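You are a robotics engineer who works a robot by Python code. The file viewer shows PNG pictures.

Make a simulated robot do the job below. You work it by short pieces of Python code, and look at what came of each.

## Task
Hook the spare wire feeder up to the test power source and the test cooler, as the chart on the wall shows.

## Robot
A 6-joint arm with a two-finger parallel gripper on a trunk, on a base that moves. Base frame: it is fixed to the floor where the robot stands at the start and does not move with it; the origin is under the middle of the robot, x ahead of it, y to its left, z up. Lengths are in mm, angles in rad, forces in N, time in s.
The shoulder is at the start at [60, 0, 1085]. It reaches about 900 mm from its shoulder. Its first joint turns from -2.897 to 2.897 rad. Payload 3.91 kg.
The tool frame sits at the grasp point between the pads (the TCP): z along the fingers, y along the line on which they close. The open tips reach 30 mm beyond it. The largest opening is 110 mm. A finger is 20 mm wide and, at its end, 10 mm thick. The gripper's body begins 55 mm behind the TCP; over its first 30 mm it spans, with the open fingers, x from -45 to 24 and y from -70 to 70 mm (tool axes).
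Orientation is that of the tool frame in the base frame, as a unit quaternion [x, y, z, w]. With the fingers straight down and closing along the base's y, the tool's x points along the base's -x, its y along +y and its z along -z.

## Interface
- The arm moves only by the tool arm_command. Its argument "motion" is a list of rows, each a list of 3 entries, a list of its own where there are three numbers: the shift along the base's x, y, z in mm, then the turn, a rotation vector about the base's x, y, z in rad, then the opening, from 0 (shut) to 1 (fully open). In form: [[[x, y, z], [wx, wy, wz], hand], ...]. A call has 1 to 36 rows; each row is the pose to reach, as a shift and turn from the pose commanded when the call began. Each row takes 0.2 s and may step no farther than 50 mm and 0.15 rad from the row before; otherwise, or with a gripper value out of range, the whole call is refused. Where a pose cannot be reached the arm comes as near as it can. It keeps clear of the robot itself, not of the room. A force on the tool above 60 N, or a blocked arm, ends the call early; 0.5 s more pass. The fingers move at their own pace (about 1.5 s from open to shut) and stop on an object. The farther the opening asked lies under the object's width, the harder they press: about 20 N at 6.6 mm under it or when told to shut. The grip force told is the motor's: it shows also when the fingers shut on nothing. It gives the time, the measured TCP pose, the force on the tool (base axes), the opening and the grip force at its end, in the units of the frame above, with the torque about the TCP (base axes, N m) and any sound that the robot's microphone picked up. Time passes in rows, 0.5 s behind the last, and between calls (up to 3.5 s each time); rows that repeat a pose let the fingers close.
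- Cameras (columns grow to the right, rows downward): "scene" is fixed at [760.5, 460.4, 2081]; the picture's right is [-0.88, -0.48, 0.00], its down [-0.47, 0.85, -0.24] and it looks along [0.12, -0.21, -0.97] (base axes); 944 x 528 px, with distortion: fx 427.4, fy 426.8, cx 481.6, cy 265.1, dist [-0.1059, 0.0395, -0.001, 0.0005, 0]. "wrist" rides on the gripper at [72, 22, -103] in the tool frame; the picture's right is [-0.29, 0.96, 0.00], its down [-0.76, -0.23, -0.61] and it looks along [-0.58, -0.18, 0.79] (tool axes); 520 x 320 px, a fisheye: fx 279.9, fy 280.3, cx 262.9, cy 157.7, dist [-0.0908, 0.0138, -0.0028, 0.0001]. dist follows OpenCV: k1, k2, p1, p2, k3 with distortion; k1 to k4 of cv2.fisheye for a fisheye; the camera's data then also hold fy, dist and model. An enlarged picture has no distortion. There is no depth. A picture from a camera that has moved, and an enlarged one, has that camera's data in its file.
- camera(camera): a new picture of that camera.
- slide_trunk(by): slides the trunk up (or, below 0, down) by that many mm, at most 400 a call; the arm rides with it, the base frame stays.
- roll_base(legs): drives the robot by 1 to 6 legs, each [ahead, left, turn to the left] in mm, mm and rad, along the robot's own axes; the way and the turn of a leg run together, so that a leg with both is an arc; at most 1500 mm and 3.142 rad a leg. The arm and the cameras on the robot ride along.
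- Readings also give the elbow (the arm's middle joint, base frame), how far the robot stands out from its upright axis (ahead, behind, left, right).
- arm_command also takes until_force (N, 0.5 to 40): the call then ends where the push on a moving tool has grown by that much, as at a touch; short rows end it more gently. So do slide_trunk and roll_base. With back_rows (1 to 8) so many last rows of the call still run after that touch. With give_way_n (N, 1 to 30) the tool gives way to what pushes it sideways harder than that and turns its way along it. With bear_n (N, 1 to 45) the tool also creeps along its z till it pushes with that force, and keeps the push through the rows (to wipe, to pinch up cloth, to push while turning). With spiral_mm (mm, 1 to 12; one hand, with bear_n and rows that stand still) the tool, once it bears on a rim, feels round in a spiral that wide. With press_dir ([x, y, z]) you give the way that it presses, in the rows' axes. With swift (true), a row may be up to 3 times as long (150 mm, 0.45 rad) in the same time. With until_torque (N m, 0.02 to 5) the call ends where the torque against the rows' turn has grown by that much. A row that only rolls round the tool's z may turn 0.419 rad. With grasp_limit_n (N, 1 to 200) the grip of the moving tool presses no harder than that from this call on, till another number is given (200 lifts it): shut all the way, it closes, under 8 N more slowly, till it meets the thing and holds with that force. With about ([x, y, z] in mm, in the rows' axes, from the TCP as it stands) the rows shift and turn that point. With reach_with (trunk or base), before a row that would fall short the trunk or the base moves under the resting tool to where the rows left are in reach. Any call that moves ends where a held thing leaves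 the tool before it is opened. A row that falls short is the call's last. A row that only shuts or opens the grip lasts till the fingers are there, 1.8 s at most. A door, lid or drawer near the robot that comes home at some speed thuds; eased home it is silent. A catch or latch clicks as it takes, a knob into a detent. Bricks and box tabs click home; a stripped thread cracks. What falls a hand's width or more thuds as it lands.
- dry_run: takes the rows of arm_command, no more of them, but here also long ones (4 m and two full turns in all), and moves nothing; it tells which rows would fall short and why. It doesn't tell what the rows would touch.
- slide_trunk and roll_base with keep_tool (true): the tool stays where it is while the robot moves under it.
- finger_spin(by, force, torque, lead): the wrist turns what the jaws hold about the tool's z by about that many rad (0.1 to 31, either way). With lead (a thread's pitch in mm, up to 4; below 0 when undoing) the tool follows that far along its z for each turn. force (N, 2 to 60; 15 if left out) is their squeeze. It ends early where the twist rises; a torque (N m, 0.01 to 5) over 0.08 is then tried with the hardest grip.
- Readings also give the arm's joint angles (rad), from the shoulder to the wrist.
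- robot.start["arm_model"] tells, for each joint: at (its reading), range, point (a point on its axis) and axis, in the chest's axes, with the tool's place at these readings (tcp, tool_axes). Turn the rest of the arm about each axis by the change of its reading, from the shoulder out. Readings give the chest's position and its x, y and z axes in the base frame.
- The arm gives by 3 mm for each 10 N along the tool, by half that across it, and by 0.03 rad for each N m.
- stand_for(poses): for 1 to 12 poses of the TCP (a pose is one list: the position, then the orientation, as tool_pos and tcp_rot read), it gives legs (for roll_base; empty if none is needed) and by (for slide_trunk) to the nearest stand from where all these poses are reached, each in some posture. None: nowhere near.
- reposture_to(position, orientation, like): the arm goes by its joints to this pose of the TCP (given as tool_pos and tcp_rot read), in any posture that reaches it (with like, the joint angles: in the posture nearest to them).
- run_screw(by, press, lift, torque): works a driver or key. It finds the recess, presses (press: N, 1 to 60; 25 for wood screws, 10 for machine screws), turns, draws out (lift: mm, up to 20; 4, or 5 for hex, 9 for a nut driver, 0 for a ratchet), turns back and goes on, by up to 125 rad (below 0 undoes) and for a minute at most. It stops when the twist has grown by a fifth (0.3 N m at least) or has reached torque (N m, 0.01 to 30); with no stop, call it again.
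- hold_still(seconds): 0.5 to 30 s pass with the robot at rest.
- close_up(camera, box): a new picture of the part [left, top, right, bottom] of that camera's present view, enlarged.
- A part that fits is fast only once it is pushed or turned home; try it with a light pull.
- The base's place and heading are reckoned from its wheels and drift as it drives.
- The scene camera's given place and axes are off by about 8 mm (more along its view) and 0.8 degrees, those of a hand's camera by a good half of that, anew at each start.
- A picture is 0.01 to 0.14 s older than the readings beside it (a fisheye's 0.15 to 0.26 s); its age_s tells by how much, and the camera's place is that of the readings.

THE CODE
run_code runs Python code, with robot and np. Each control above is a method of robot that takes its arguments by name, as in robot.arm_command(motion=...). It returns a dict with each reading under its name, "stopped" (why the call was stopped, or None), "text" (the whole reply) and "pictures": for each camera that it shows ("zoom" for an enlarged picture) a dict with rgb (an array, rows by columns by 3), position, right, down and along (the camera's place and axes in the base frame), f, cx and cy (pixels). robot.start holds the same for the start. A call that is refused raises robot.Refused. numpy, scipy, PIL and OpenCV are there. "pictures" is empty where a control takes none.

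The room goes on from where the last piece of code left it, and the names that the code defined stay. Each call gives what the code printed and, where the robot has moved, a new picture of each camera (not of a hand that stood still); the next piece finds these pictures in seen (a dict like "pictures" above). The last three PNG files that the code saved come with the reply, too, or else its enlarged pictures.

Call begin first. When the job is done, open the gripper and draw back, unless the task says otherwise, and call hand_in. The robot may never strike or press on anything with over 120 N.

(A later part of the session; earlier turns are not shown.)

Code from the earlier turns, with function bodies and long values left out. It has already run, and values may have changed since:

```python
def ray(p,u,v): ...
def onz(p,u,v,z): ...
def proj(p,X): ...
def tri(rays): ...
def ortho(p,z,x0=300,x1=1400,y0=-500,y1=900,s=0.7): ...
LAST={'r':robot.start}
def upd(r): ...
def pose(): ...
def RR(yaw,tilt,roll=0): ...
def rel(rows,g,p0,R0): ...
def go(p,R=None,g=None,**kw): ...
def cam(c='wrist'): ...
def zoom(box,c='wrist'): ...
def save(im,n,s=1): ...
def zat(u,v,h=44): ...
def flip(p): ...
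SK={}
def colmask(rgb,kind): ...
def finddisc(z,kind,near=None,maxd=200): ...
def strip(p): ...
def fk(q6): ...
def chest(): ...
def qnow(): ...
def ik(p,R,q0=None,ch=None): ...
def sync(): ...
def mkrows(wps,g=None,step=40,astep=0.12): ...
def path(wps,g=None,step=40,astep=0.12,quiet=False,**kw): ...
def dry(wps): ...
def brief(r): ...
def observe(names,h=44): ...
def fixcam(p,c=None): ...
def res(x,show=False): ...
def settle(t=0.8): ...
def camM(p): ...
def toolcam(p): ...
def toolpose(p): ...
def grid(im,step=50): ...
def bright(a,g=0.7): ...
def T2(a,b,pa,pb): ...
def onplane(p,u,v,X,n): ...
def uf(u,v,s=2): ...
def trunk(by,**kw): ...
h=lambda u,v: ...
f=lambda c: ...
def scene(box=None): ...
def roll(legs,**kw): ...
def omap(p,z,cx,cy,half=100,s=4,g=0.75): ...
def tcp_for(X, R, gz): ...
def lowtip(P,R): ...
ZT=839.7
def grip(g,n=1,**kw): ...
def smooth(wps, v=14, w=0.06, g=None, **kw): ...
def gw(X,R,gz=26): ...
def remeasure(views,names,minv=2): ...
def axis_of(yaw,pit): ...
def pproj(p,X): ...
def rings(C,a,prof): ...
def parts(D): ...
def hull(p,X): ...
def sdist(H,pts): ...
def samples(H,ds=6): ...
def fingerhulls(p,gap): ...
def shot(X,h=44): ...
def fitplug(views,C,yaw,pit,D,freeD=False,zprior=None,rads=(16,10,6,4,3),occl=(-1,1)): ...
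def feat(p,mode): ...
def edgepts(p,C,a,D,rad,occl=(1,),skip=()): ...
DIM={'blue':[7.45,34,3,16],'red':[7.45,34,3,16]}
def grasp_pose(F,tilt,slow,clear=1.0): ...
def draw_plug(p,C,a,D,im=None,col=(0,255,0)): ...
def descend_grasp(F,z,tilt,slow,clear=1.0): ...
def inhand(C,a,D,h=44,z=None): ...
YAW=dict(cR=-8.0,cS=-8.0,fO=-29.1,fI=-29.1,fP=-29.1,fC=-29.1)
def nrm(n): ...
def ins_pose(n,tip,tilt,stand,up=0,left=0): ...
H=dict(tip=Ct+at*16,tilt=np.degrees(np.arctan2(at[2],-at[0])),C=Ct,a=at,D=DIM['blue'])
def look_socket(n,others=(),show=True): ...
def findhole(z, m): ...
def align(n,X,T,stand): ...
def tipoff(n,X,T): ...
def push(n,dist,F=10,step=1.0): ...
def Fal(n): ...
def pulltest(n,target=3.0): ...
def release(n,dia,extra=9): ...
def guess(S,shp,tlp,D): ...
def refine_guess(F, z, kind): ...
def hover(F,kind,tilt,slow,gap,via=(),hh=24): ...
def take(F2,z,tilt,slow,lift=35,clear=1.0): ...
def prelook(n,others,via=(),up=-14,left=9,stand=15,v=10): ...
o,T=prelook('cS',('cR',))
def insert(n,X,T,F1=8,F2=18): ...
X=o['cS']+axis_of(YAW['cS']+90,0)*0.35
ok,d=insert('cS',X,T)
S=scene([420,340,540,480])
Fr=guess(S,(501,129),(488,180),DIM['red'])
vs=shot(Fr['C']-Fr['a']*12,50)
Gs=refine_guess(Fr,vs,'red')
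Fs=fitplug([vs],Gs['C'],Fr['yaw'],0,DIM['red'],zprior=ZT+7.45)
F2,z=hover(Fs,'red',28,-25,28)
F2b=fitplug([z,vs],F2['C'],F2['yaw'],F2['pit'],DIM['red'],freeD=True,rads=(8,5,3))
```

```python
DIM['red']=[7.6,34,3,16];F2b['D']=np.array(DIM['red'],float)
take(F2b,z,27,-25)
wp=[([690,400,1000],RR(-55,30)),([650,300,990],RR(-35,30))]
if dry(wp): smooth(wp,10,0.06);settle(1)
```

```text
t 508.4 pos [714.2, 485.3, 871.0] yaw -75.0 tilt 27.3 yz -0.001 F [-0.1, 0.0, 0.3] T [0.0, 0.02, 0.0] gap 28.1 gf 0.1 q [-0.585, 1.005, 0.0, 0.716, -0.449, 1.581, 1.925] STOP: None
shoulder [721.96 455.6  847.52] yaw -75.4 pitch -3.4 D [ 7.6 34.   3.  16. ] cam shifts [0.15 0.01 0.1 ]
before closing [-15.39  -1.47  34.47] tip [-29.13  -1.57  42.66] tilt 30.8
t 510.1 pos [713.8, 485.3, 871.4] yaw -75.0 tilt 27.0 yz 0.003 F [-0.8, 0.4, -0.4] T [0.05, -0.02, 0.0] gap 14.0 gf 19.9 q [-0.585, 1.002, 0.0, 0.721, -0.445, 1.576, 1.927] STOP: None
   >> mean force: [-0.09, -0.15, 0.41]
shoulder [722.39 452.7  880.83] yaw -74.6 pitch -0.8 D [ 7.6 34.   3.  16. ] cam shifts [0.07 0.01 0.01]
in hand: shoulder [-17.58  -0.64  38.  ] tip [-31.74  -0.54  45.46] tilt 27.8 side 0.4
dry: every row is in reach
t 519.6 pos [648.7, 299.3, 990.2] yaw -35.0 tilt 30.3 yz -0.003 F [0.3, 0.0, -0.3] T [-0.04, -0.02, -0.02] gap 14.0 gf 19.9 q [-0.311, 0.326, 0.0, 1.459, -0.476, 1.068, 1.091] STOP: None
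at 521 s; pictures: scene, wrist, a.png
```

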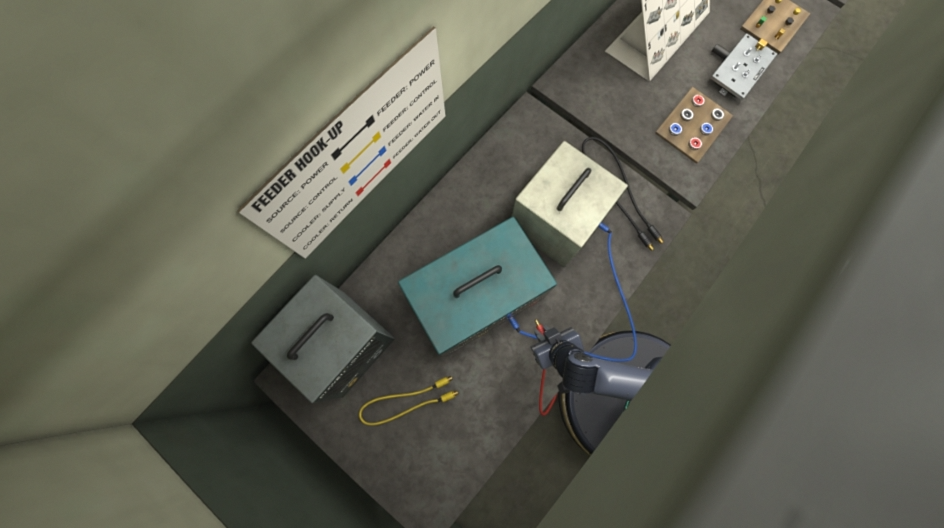

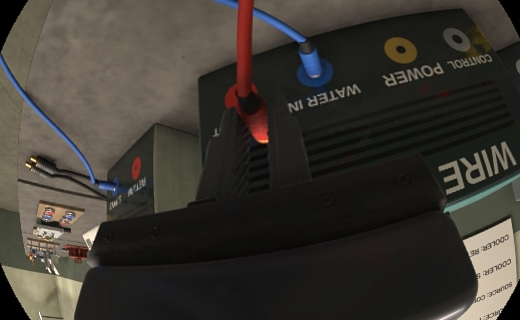

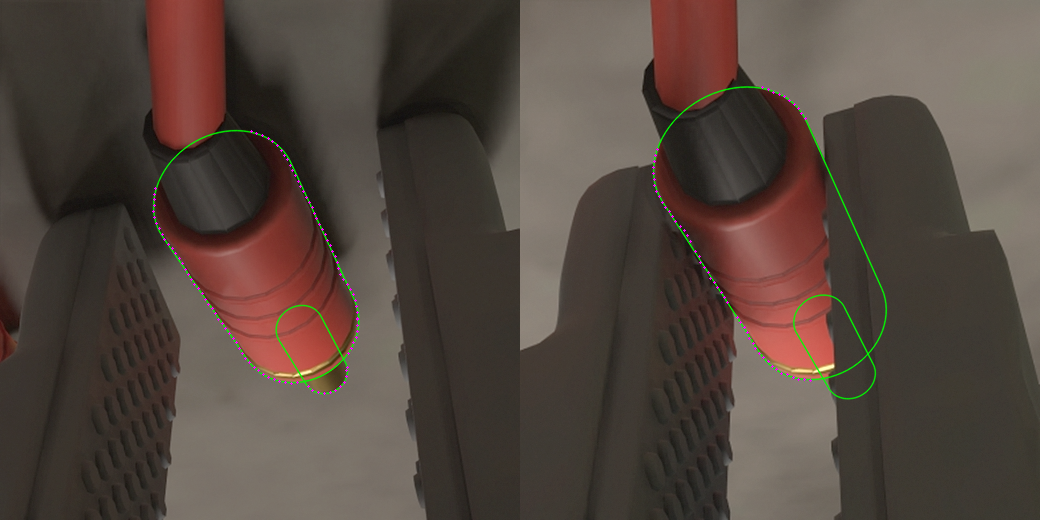

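```python
S=scene([490,300,640,440]);save(grid(bright(S['rgb'])),'a.png');print(Fal('fO'))
```

```text
[ 0.36  0.03 -0.64]
at 524 s; pictures: scene, wrist, a.png
```

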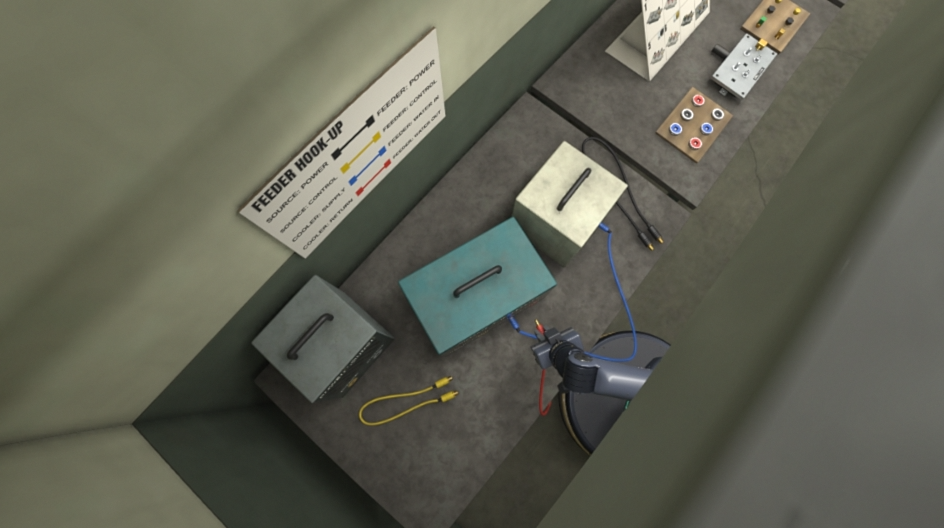

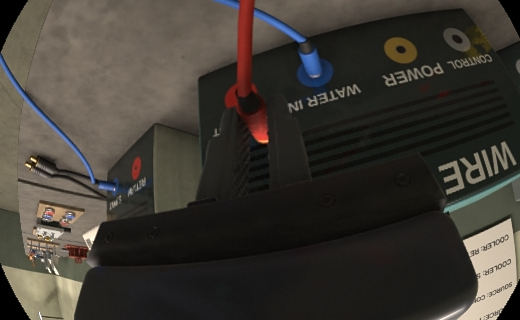

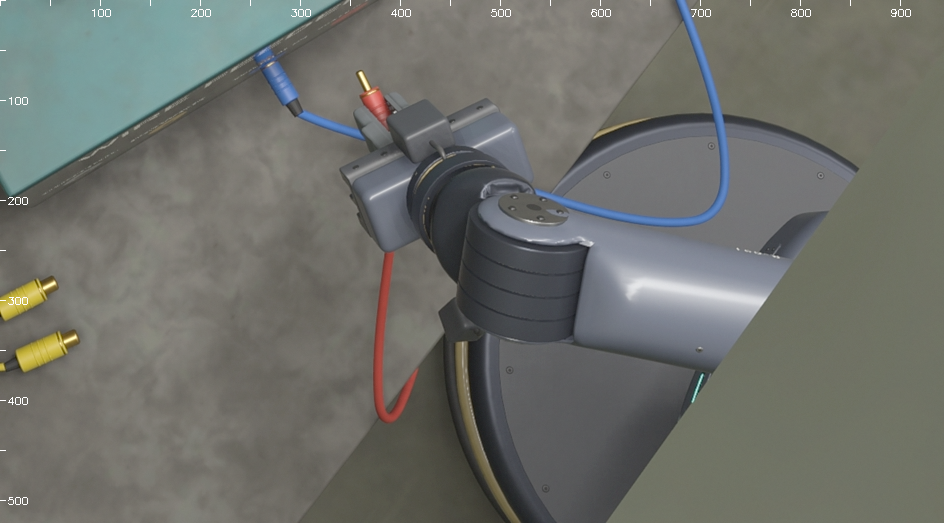

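```python
DIM['red']=[7.45,34,3,16];H['D']=np.array(DIM['red'],float)
wp=[([600,380,1040],RR(-25,30)),([510,440,1130],RR(-10,30))]
if dry(wp):
    smooth(wp,8,0.05,until_force=5);settle(1)
    trunk(220)
    wp=[([510,440,1480],RR(0,45))]
    if dry(wp): smooth(wp,8,0.05,until_force=5);settle(3)
S=scene([450,280,700,480]);save(grid(bright(S['rgb'])),'a.png');print(Fal('fO'))
```

```text
dry: every row is in reach
t 535.3 pos [509.1, 439.3, 1131.3] yaw -10.1 tilt 30.0 yz 0.002 F [-0.2, -0.7, -1.1] T [-0.03, -0.07, 0.01] gap 14.0 gf 20.0 q [-0.763, 0.049, 0.0, 1.347, -0.419, 1.428, 0.932] STOP: None
t 540.6 pos [508.7, 438.5, 1349.8] yaw -10.2 tilt 30.0 yz 0.002 F [1.0, -0.2, -0.8] T [0.01, -0.06, 0.01] gap 14.0 gf 20.2 q [-0.761, 0.049, 0.0, 1.346, -0.419, 1.429, 0.93] STOP: None
   >> mean force: [-0.13, -0.03, -0.7]
trunk left [-575.0, 15.0] chest [113.4, 235.0, 1133.7]
dry: every row is in reach
t 547.4 pos [509.5, 440.6, 1481.2] yaw 0.2 tilt 45.2 yz -0.006 F [-0.6, -0.5, -0.1] T [0.04, -0.07, -0.03] gap 14.0 gf 20.4 q [-0.822, -0.002, 0.0, 1.093, -0.55, 1.47, 0.705] STOP: None
[ 0.02 -0.12 -0.65]
at 551 s; pictures: scene, wrist, a.png
```

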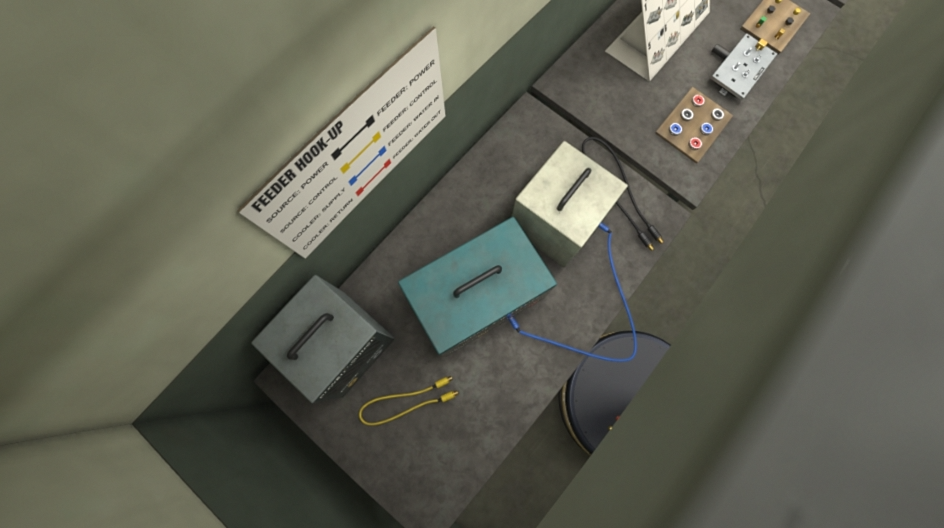

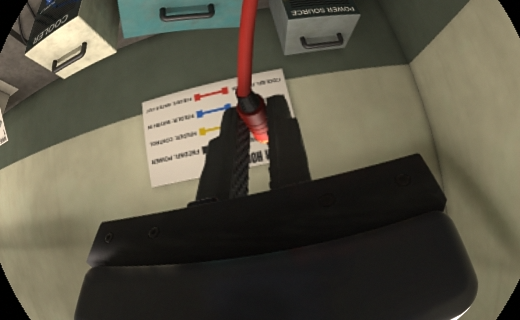

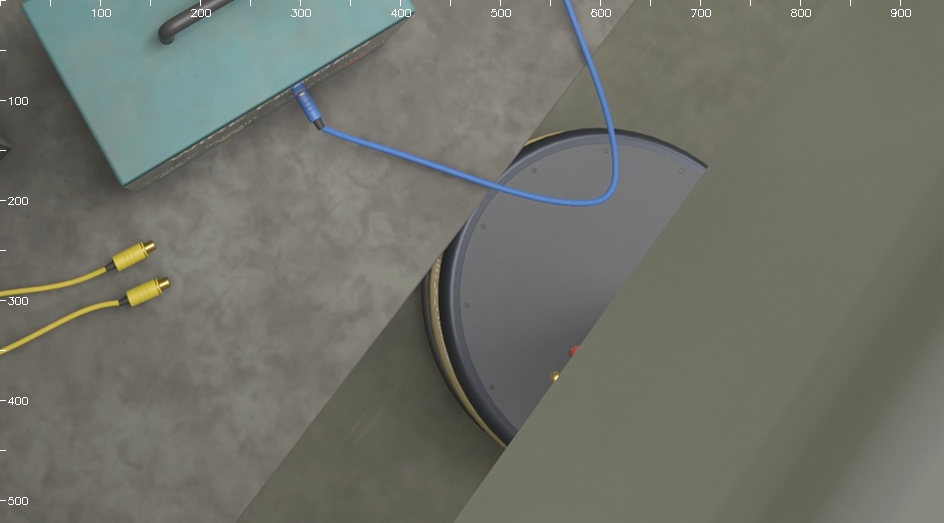

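```python
Sx=scene([420,340,540,480])
def clen(S,pts,z):
    P=np.array([onz(S,u,v,z) for u,v in pts]);return np.linalg.norm(np.diff(P,axis=0),axis=1).sum()
print('red',clen(Sx,[(485,187),(455,235),(420,275),(385,320),(355,370),(344,420),(352,455),(378,469),(405,457),(435,420),(465,365),(490,295),(510,245),(531,206)],844))
print('yellow',clen(Sx,[(303,173),(250,193),(170,205),(100,218),(55,242),(35,275),(45,303),(75,313),(120,304),(190,272),(250,238),(290,224),(321,221)],844))
wp=[([600,450,1500],RR(0,55))]
if dry(wp): smooth(wp,7,0.05,quiet=True)
roll([[20,95,0],[20,95,0]])
wp=[([750,715,1490],RR(15,60))]
if dry(wp): smooth(wp,6,0.05);settle(10)
S=scene([400,360,600,520]);save(grid(bright(S['rgb'])),'a.png')
```

```text
red 471.8607681633086
yellow 467.45006726615776
dry: every row is in reach
t 557.4 pos [641.4, 639.9, 1499.5] yaw -0.1 tilt 55.2 yz -0.002 F [0.5, 0.5, -0.3] T [-0.01, -0.01, 0.02] gap 14.0 gf 20.3 q [-0.698, 0.141, 0.0, 0.977, -0.588, 1.246, 0.653] STOP: None
base [152.0, 422.3, -0.004] chest [153.0, 425.2, 1133.0] tcp [641.5, 639.8, 1499.4]
dry: every row is in reach
t 565.3 pos [750.2, 715.9, 1490.5] yaw 14.8 tilt 60.1 yz 0.001 F [0.3, 0.2, -0.8] T [0.01, -0.03, -0.02] gap 14.0 gf 20.4 q [-0.597, 0.422, 0.0, 0.707, -0.34, 1.014, 0.358] STOP: None
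at 575 s; pictures: scene, wrist, a.png
```

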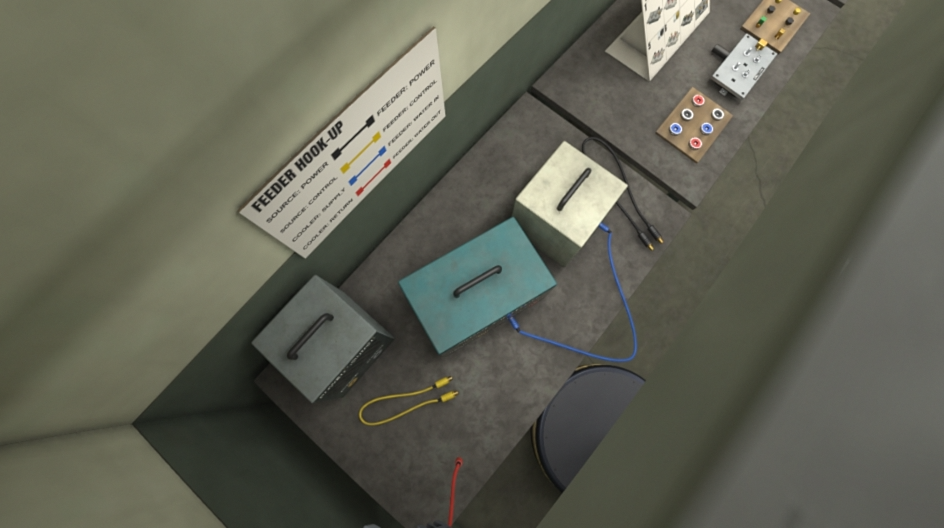

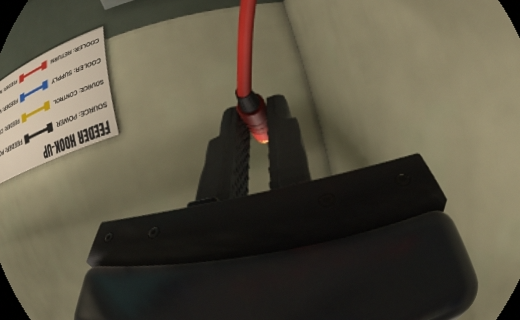

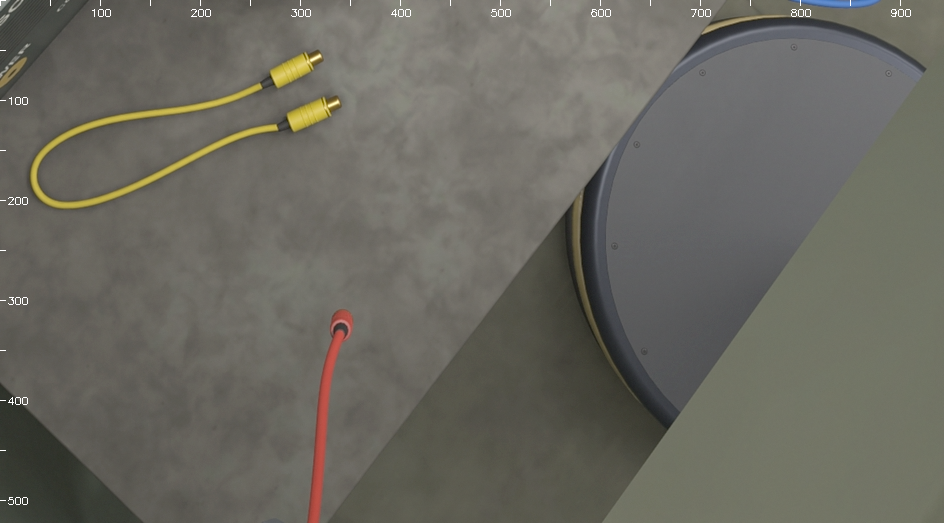

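```python
print(onz(S,342,327,990))
wp=[([815,745,1420],RR(15,55))]
if dry(wp): smooth(wp,5,0.05,quiet=True);settle(6)
ims=[]
S=scene([380,340,560,520]);print(onz(scene(),*proj(scene(),[760,720,900])[0],900));ims.append(S['rgb'][:,236:708])
for P,R in (([810,700,1380],RR(12,50)),([795,610,1330],RR(5,45))):
    smooth([(P,R)],5,0.03,quiet=True);settle(1)
    S=scene([380,340,560,520]);ims.append(S['rgb'][:,236:708])
save(np.hstack(ims),'a.png')
```

```text
[682.93 669.05 990.  ]
dry: every row is in reach
[760. 720. 900.]
at 600 s; pictures: scene, wrist, a.png
```

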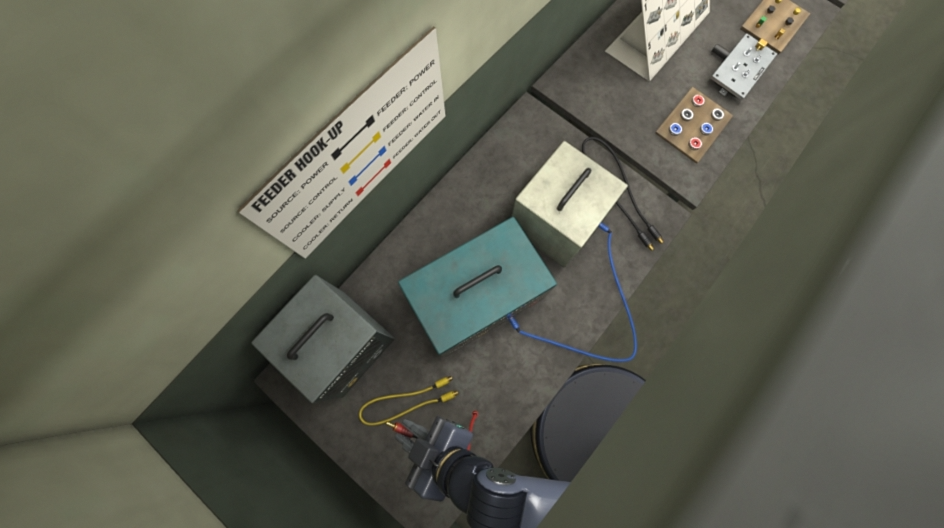

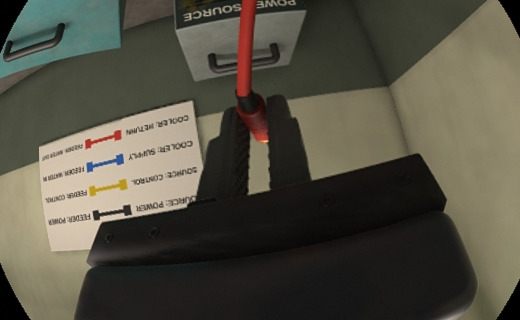

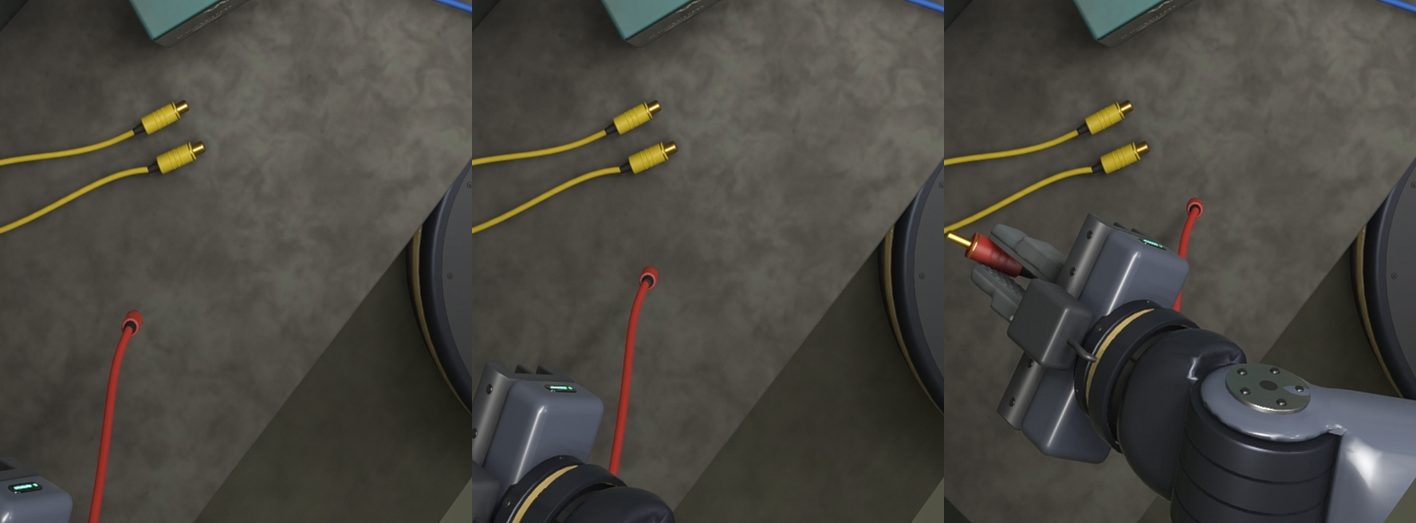

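```python
Sa=scene([400,360,600,520]);Sb=scene([380,340,560,520])
obs_=[(Sa,(342,327),[750,715,1490]),(Sb,(236+132,324),[815,745,1420]),(Sb,(236+649-472,280),[810,700,1380]),(Sb,(236+1195-944,209),[795,610,1330])]
for L in (420,460,500,540):
    print(L,[ (onz(S_,*uv,P[2]-L)-P)[:2] for S_,uv,P in obs_])
S=scene([440,380,510,450]);save(bright(S['rgb']),'a.png');print(S['f'],Fal('fO'))
```

```text
420 [array([-61.45, -61.42]), array([-67.25, -63.09]), array([-78.27, -60.56]), array([-92.55, -50.73])]
460 [array([-64.26, -53.68]), array([-67.67, -54.8 ]), array([-79.25, -54.09]), array([-94.5, -47.3])]
500 [array([-67.07, -45.95]), array([-68.09, -46.52]), array([-80.23, -47.63]), array([-96.44, -43.87])]
540 [array([-69.88, -38.21]), array([-68.52, -38.23]), array([-81.21, -41.17]), array([-98.38, -40.44])]
3052.9 [ 0.06 -0.   -1.08]
at 601 s; pictures: scene, wrist, a.png
```

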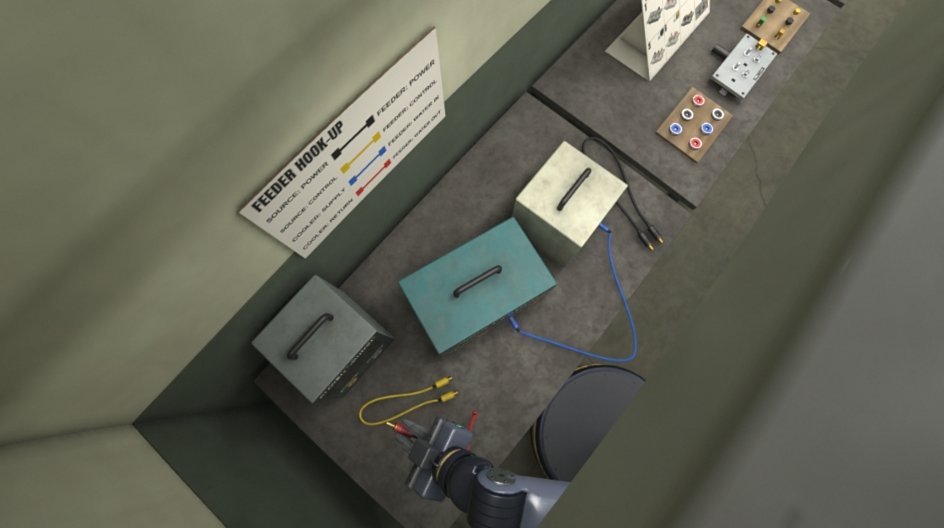

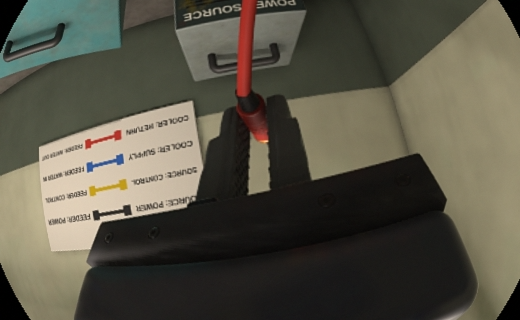

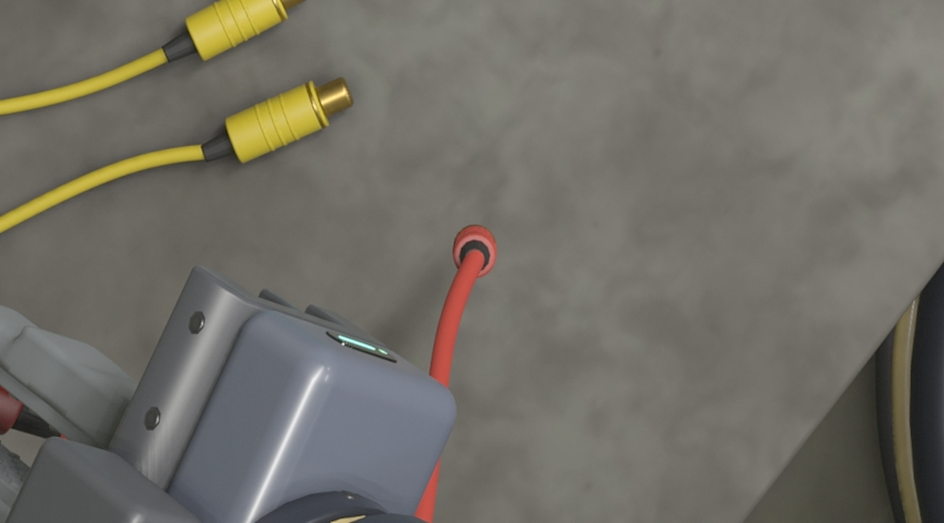

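```python
wp=[([835,775,1335],RR(5,45))]
wp2=[([828,715,1305],RR(0,45)),([815,620,1280],RR(-12,42)),([790,510,1235],RR(-30,38))]
ims=[]
if dry(wp+wp2):
    smooth(wp,6,0.05,quiet=True);settle(5)
    for w_ in wp2:
        smooth([w_],6,0.03,quiet=True);settle(0.6)
        S=scene([380,340,560,520]);ims.append(S['rgb'][:,236:708])
    save(np.hstack(ims),'a.png')
```

```text
dry: every row is in reach
at 631 s; pictures: scene, wrist, a.png
```

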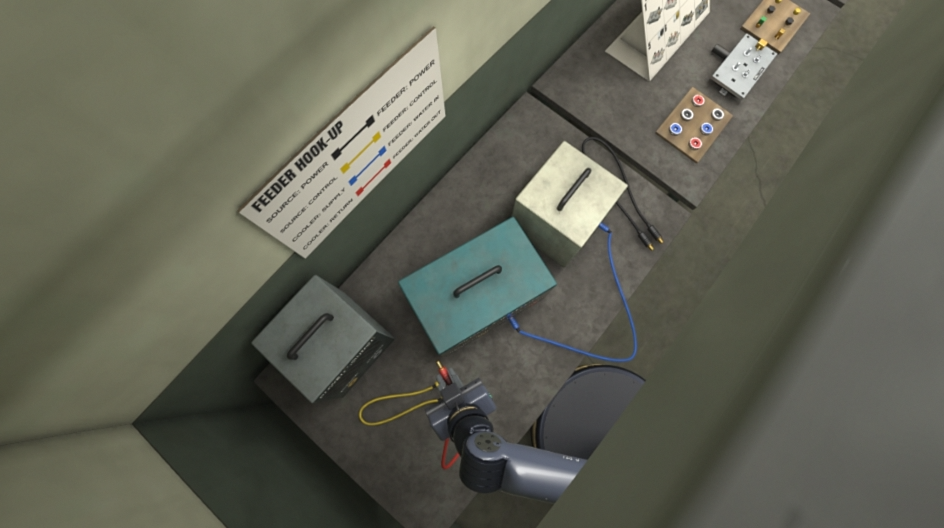

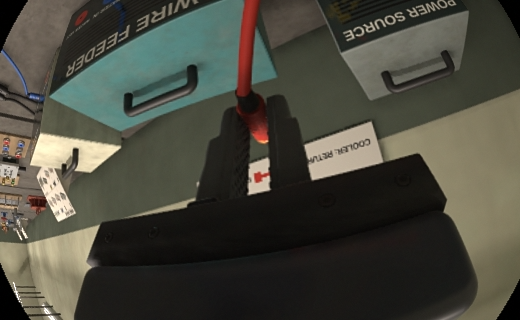

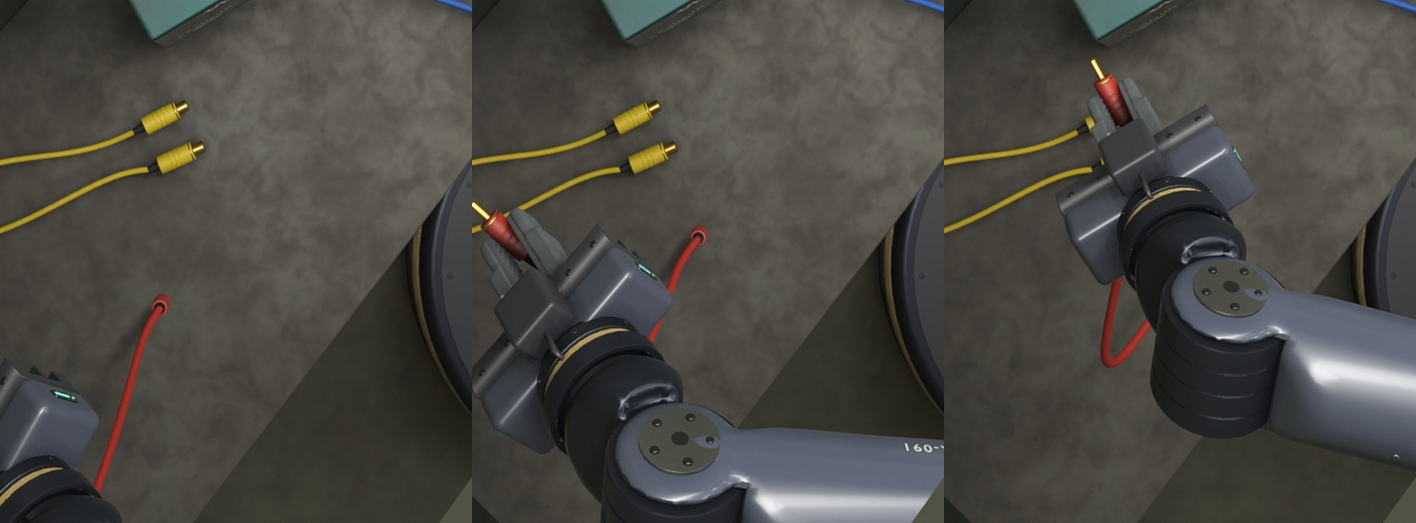

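```python
wp=[([810,600,1290],RR(-12,42)),([840,780,1290],RR(0,42))]
wp2=[([838,760,1255],RR(0,42)),([834,725,1220],RR(-3,42)),([826,660,1190],RR(-8,40))]
ims=[]
if dry(wp+wp2):
    smooth(wp,6,0.05,quiet=True);settle(5)
    for w_ in wp2:
        smooth([w_],6,0.03,quiet=True);settle(0.6)
        S=scene([380,340,560,520]);ims.append(S['rgb'][:,236:708])
    save(np.hstack(ims),'a.png')
```

```text
dry: every row is in reach
at 662 s; pictures: scene, wrist, a.png
```

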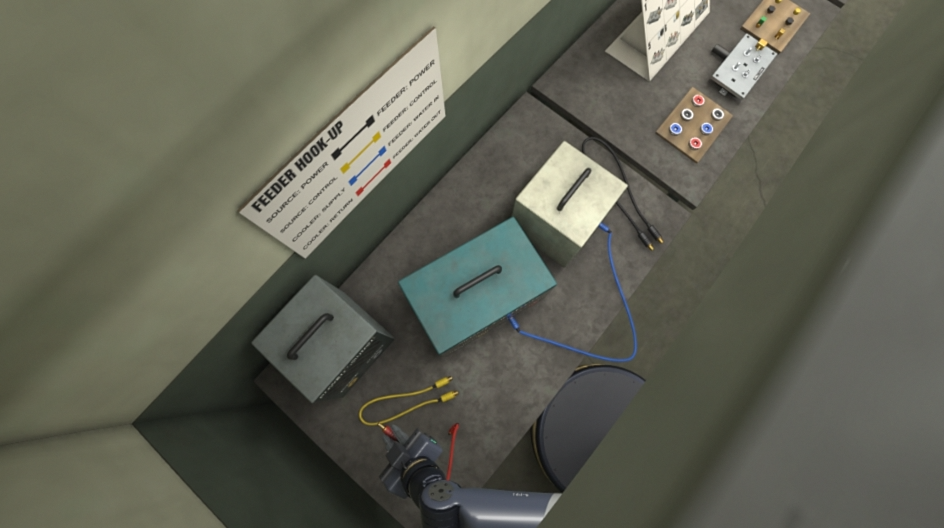

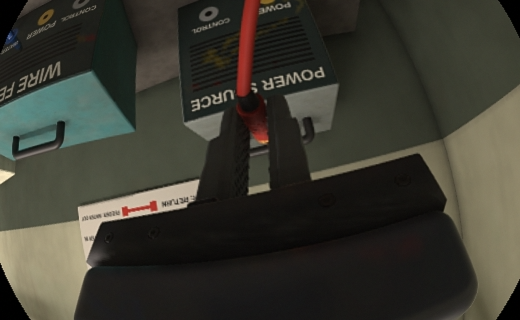

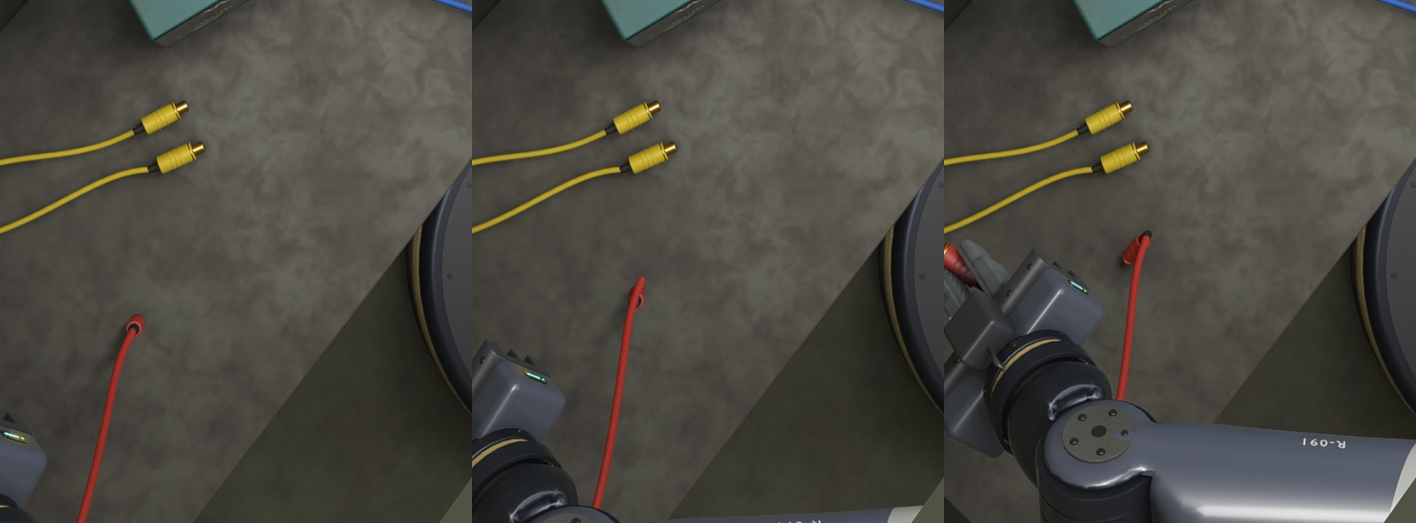

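```python
wp2=[([790,540,1135],RR(-25,36)),([715,405,1060],RR(-42,32)),([650,290,985],RR(-42,30))]
ims=[]
if dry(wp2):
    for w_ in wp2:
        smooth([w_],7,0.03,quiet=True);settle(0.6)
        S=scene([400,320,600,520]);ims.append(S['rgb'][:,236:708])
    save(np.hstack(ims),'a.png')
```

```text
dry: every row is in reach
at 685 s; pictures: scene, wrist, a.png
```

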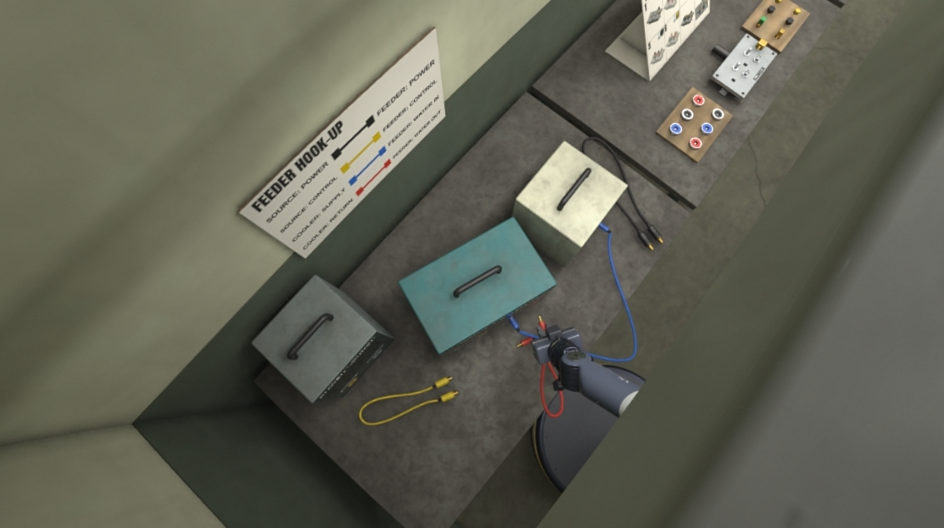

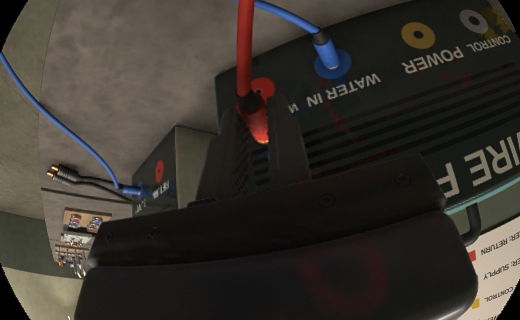

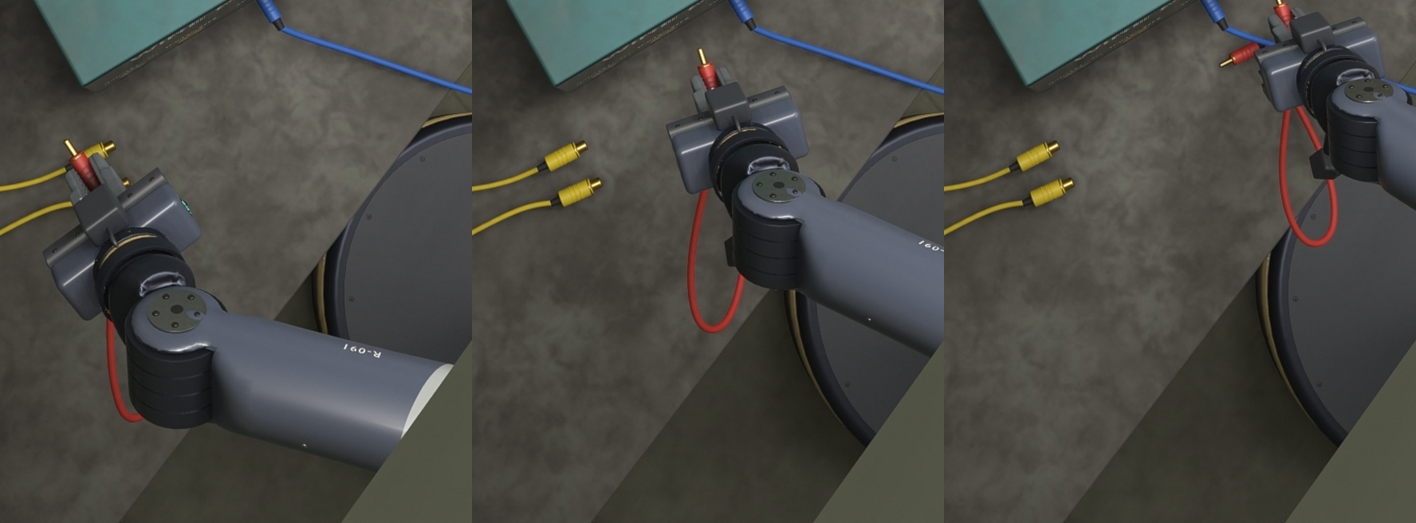

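```python
S=scene([490,300,610,430]);save(grid(bright(S['rgb'])),'a.png')
wp=[([625,215,975],RR(-35,30))]
if dry(wp): smooth(wp,6,0.03,quiet=True);settle(1)
S=scene([490,280,630,420]);save(grid(bright(S['rgb'])),'b.png')
```

```text
dry: every row is in reach
at 691 s; pictures: scene, wrist, a.png, b.png
```

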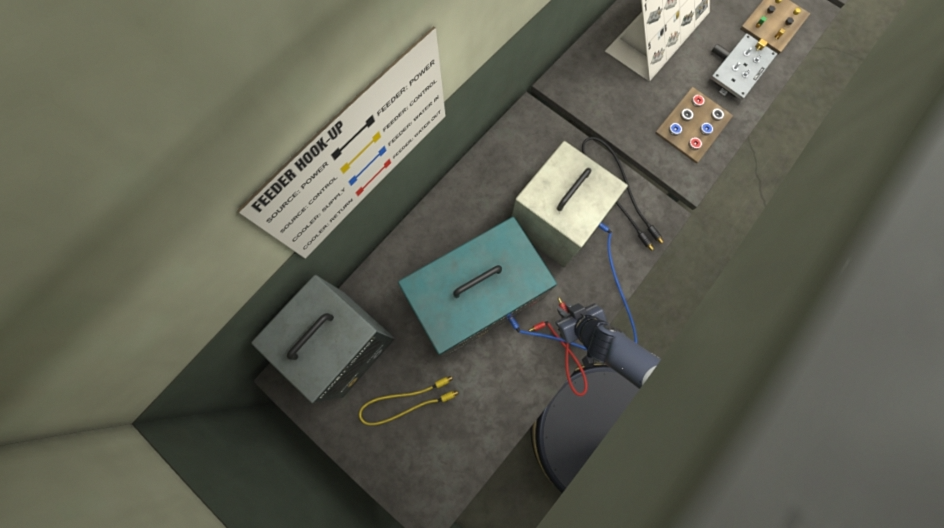

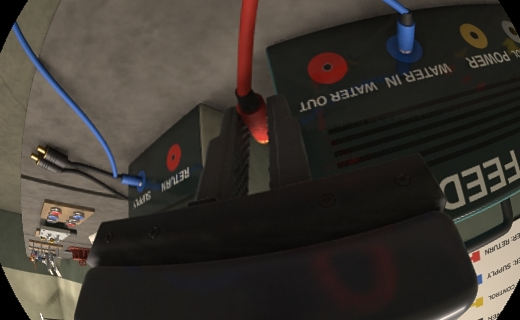

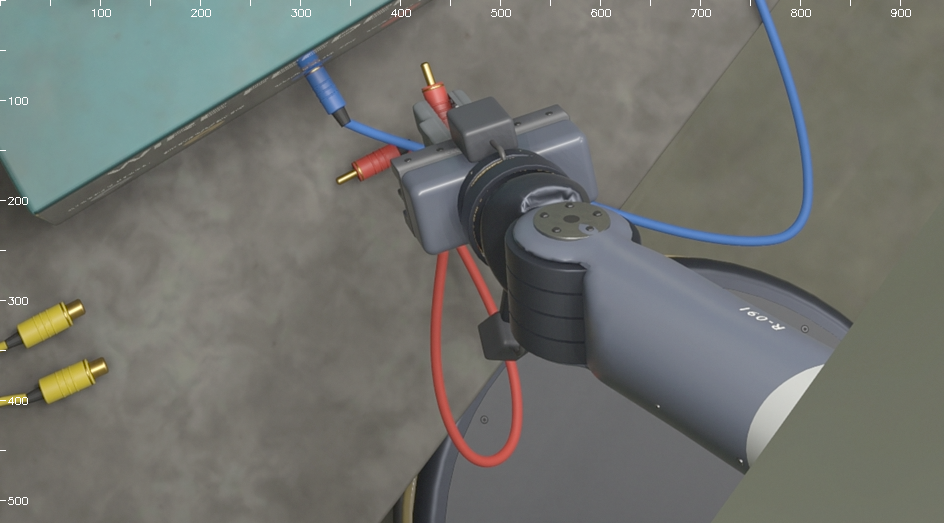

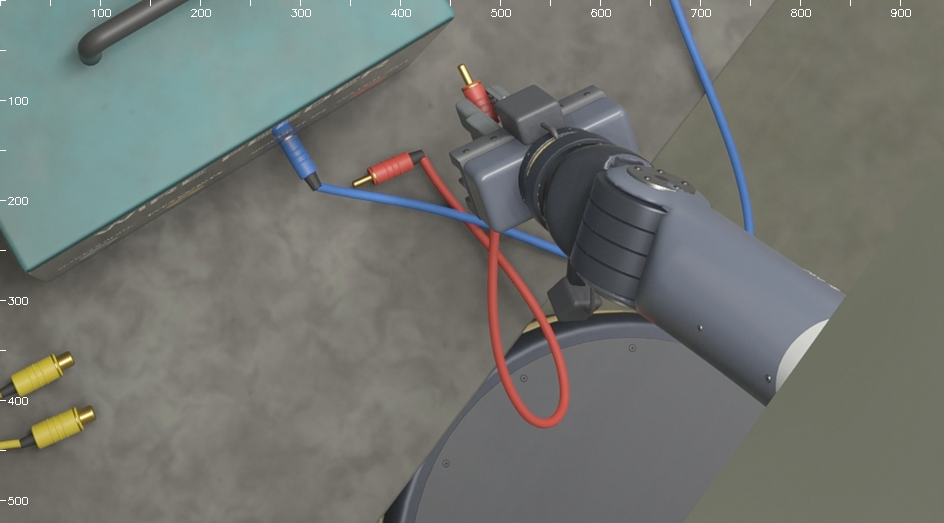

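```python
wp=[([650,290,980],RR(-42,30)),([670,400,985],RR(-48,30))]
if dry(wp): smooth(wp,6,0.03,quiet=True);settle(1)
S=scene([470,290,630,450]);save(grid(bright(S['rgb'])),'a.png');print(Fal('fO'))
```

```text
dry: every row is in reach
[ 0.27 -0.05 -0.51]
at 702 s; pictures: scene, wrist, a.png
```

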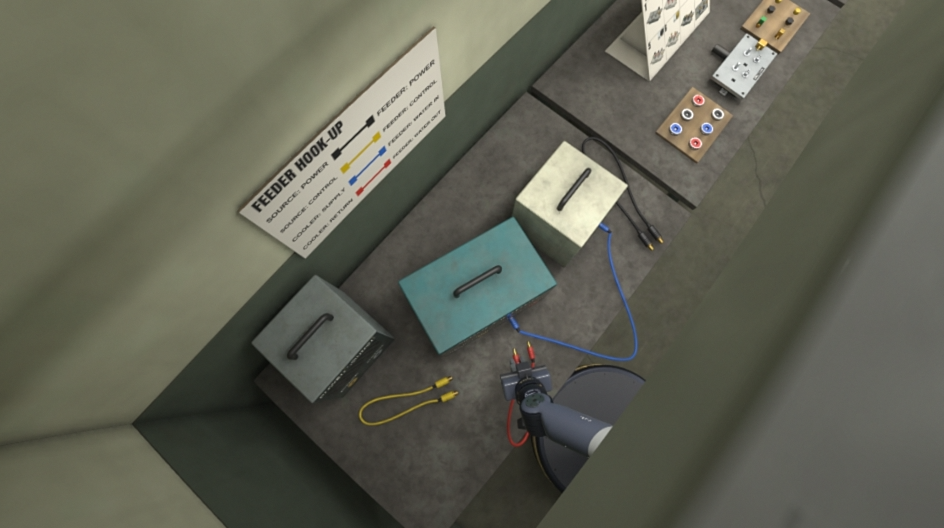

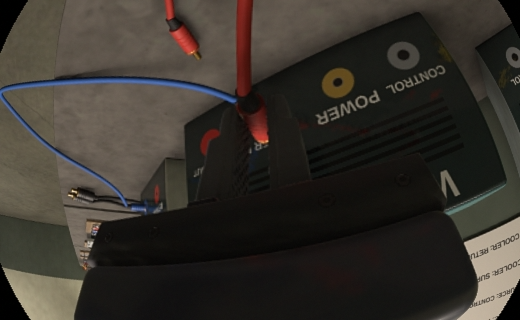

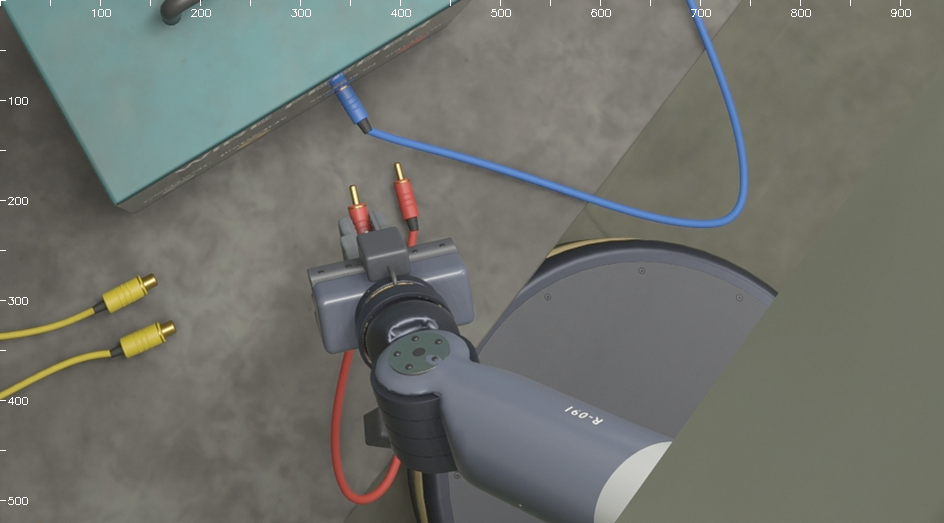

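```python
wp=[([730,430,1120],RR(-45,33)),([740,420,1320],RR(-35,40))]
wp2=[([690,110,1320],RR(-25,40))]
if dry(wp+wp2):
    smooth(wp,8,0.04,quiet=True);settle(3);smooth(wp2,8,0.04,quiet=True);settle(6)
    ims=[]
    for w_ in [([690,110,1260],RR(-25,38)),([680,115,1190],RR(-25,35)),([660,130,1120],RR(-25,32))]:
        smooth([w_],6,0.03,quiet=True);settle(0.6)
        S=scene([510,220,690,400]);ims.append(S['rgb'][:,236:708])
    save(np.hstack(ims),'a.png')
```

```text
dry: every row is in reach
at 749 s; pictures: scene, wrist, a.png
```

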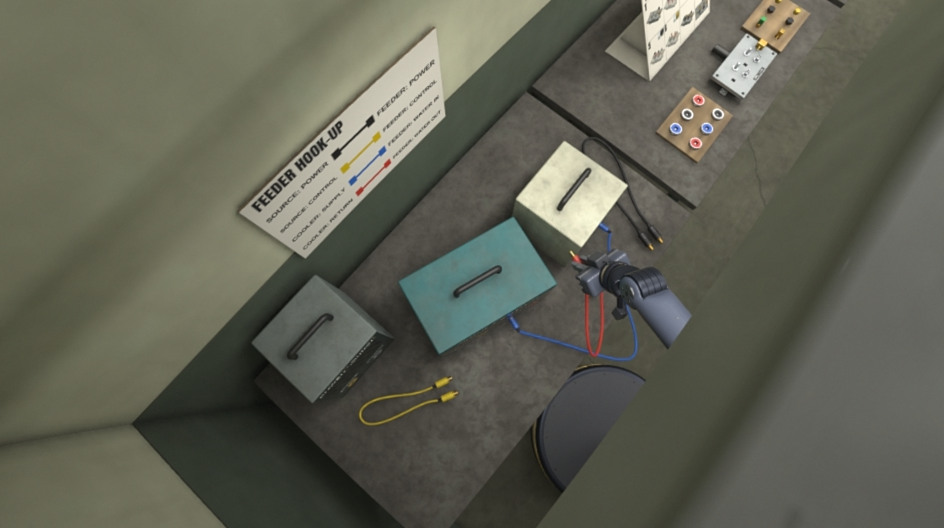

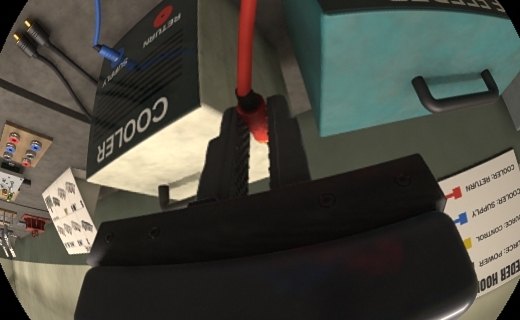

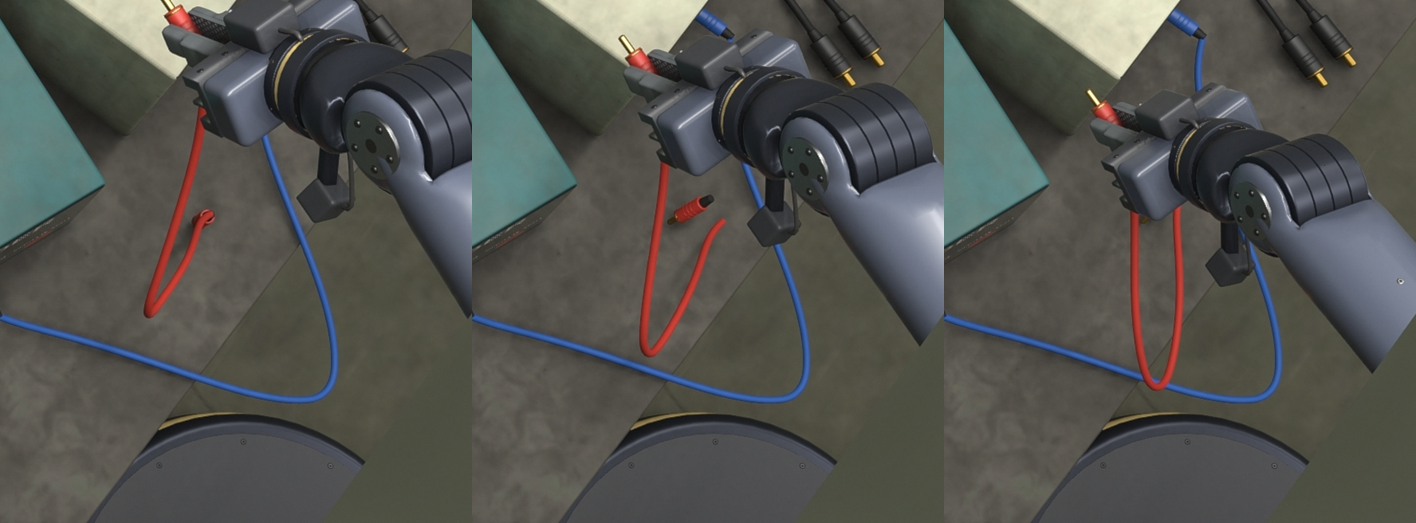

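```python
trunk(-215,keep_tool=True)
ims=[]
for w_ in [([640,200,1060],RR(-29,30)),([640,250,980],RR(-29,29))]:
    smooth([w_],6,0.03,quiet=True);settle(0.6)
    S=scene([490,220,670,400]);ims.append(S['rgb'][:,236:708])
save(np.hstack(ims),'a.png')
```

```text
t 753.3 pos [660.3, 130.4, 1121.2] yaw -24.8 tilt 32.0 yz 0.005 F [-0.9, -0.2, -0.6] T [0.01, -0.06, 0.03] gap 14.0 gf 19.2 q [0.62, 0.328, 0.0, 1.089, 0.113, 1.175, -0.201] STOP: None
   >> mean force: [0.07, 0.1, -0.77]
trunk left [-358.0, 232.0] chest [155.4, 424.6, 919.5]
at 764 s; pictures: scene, wrist, a.png
```

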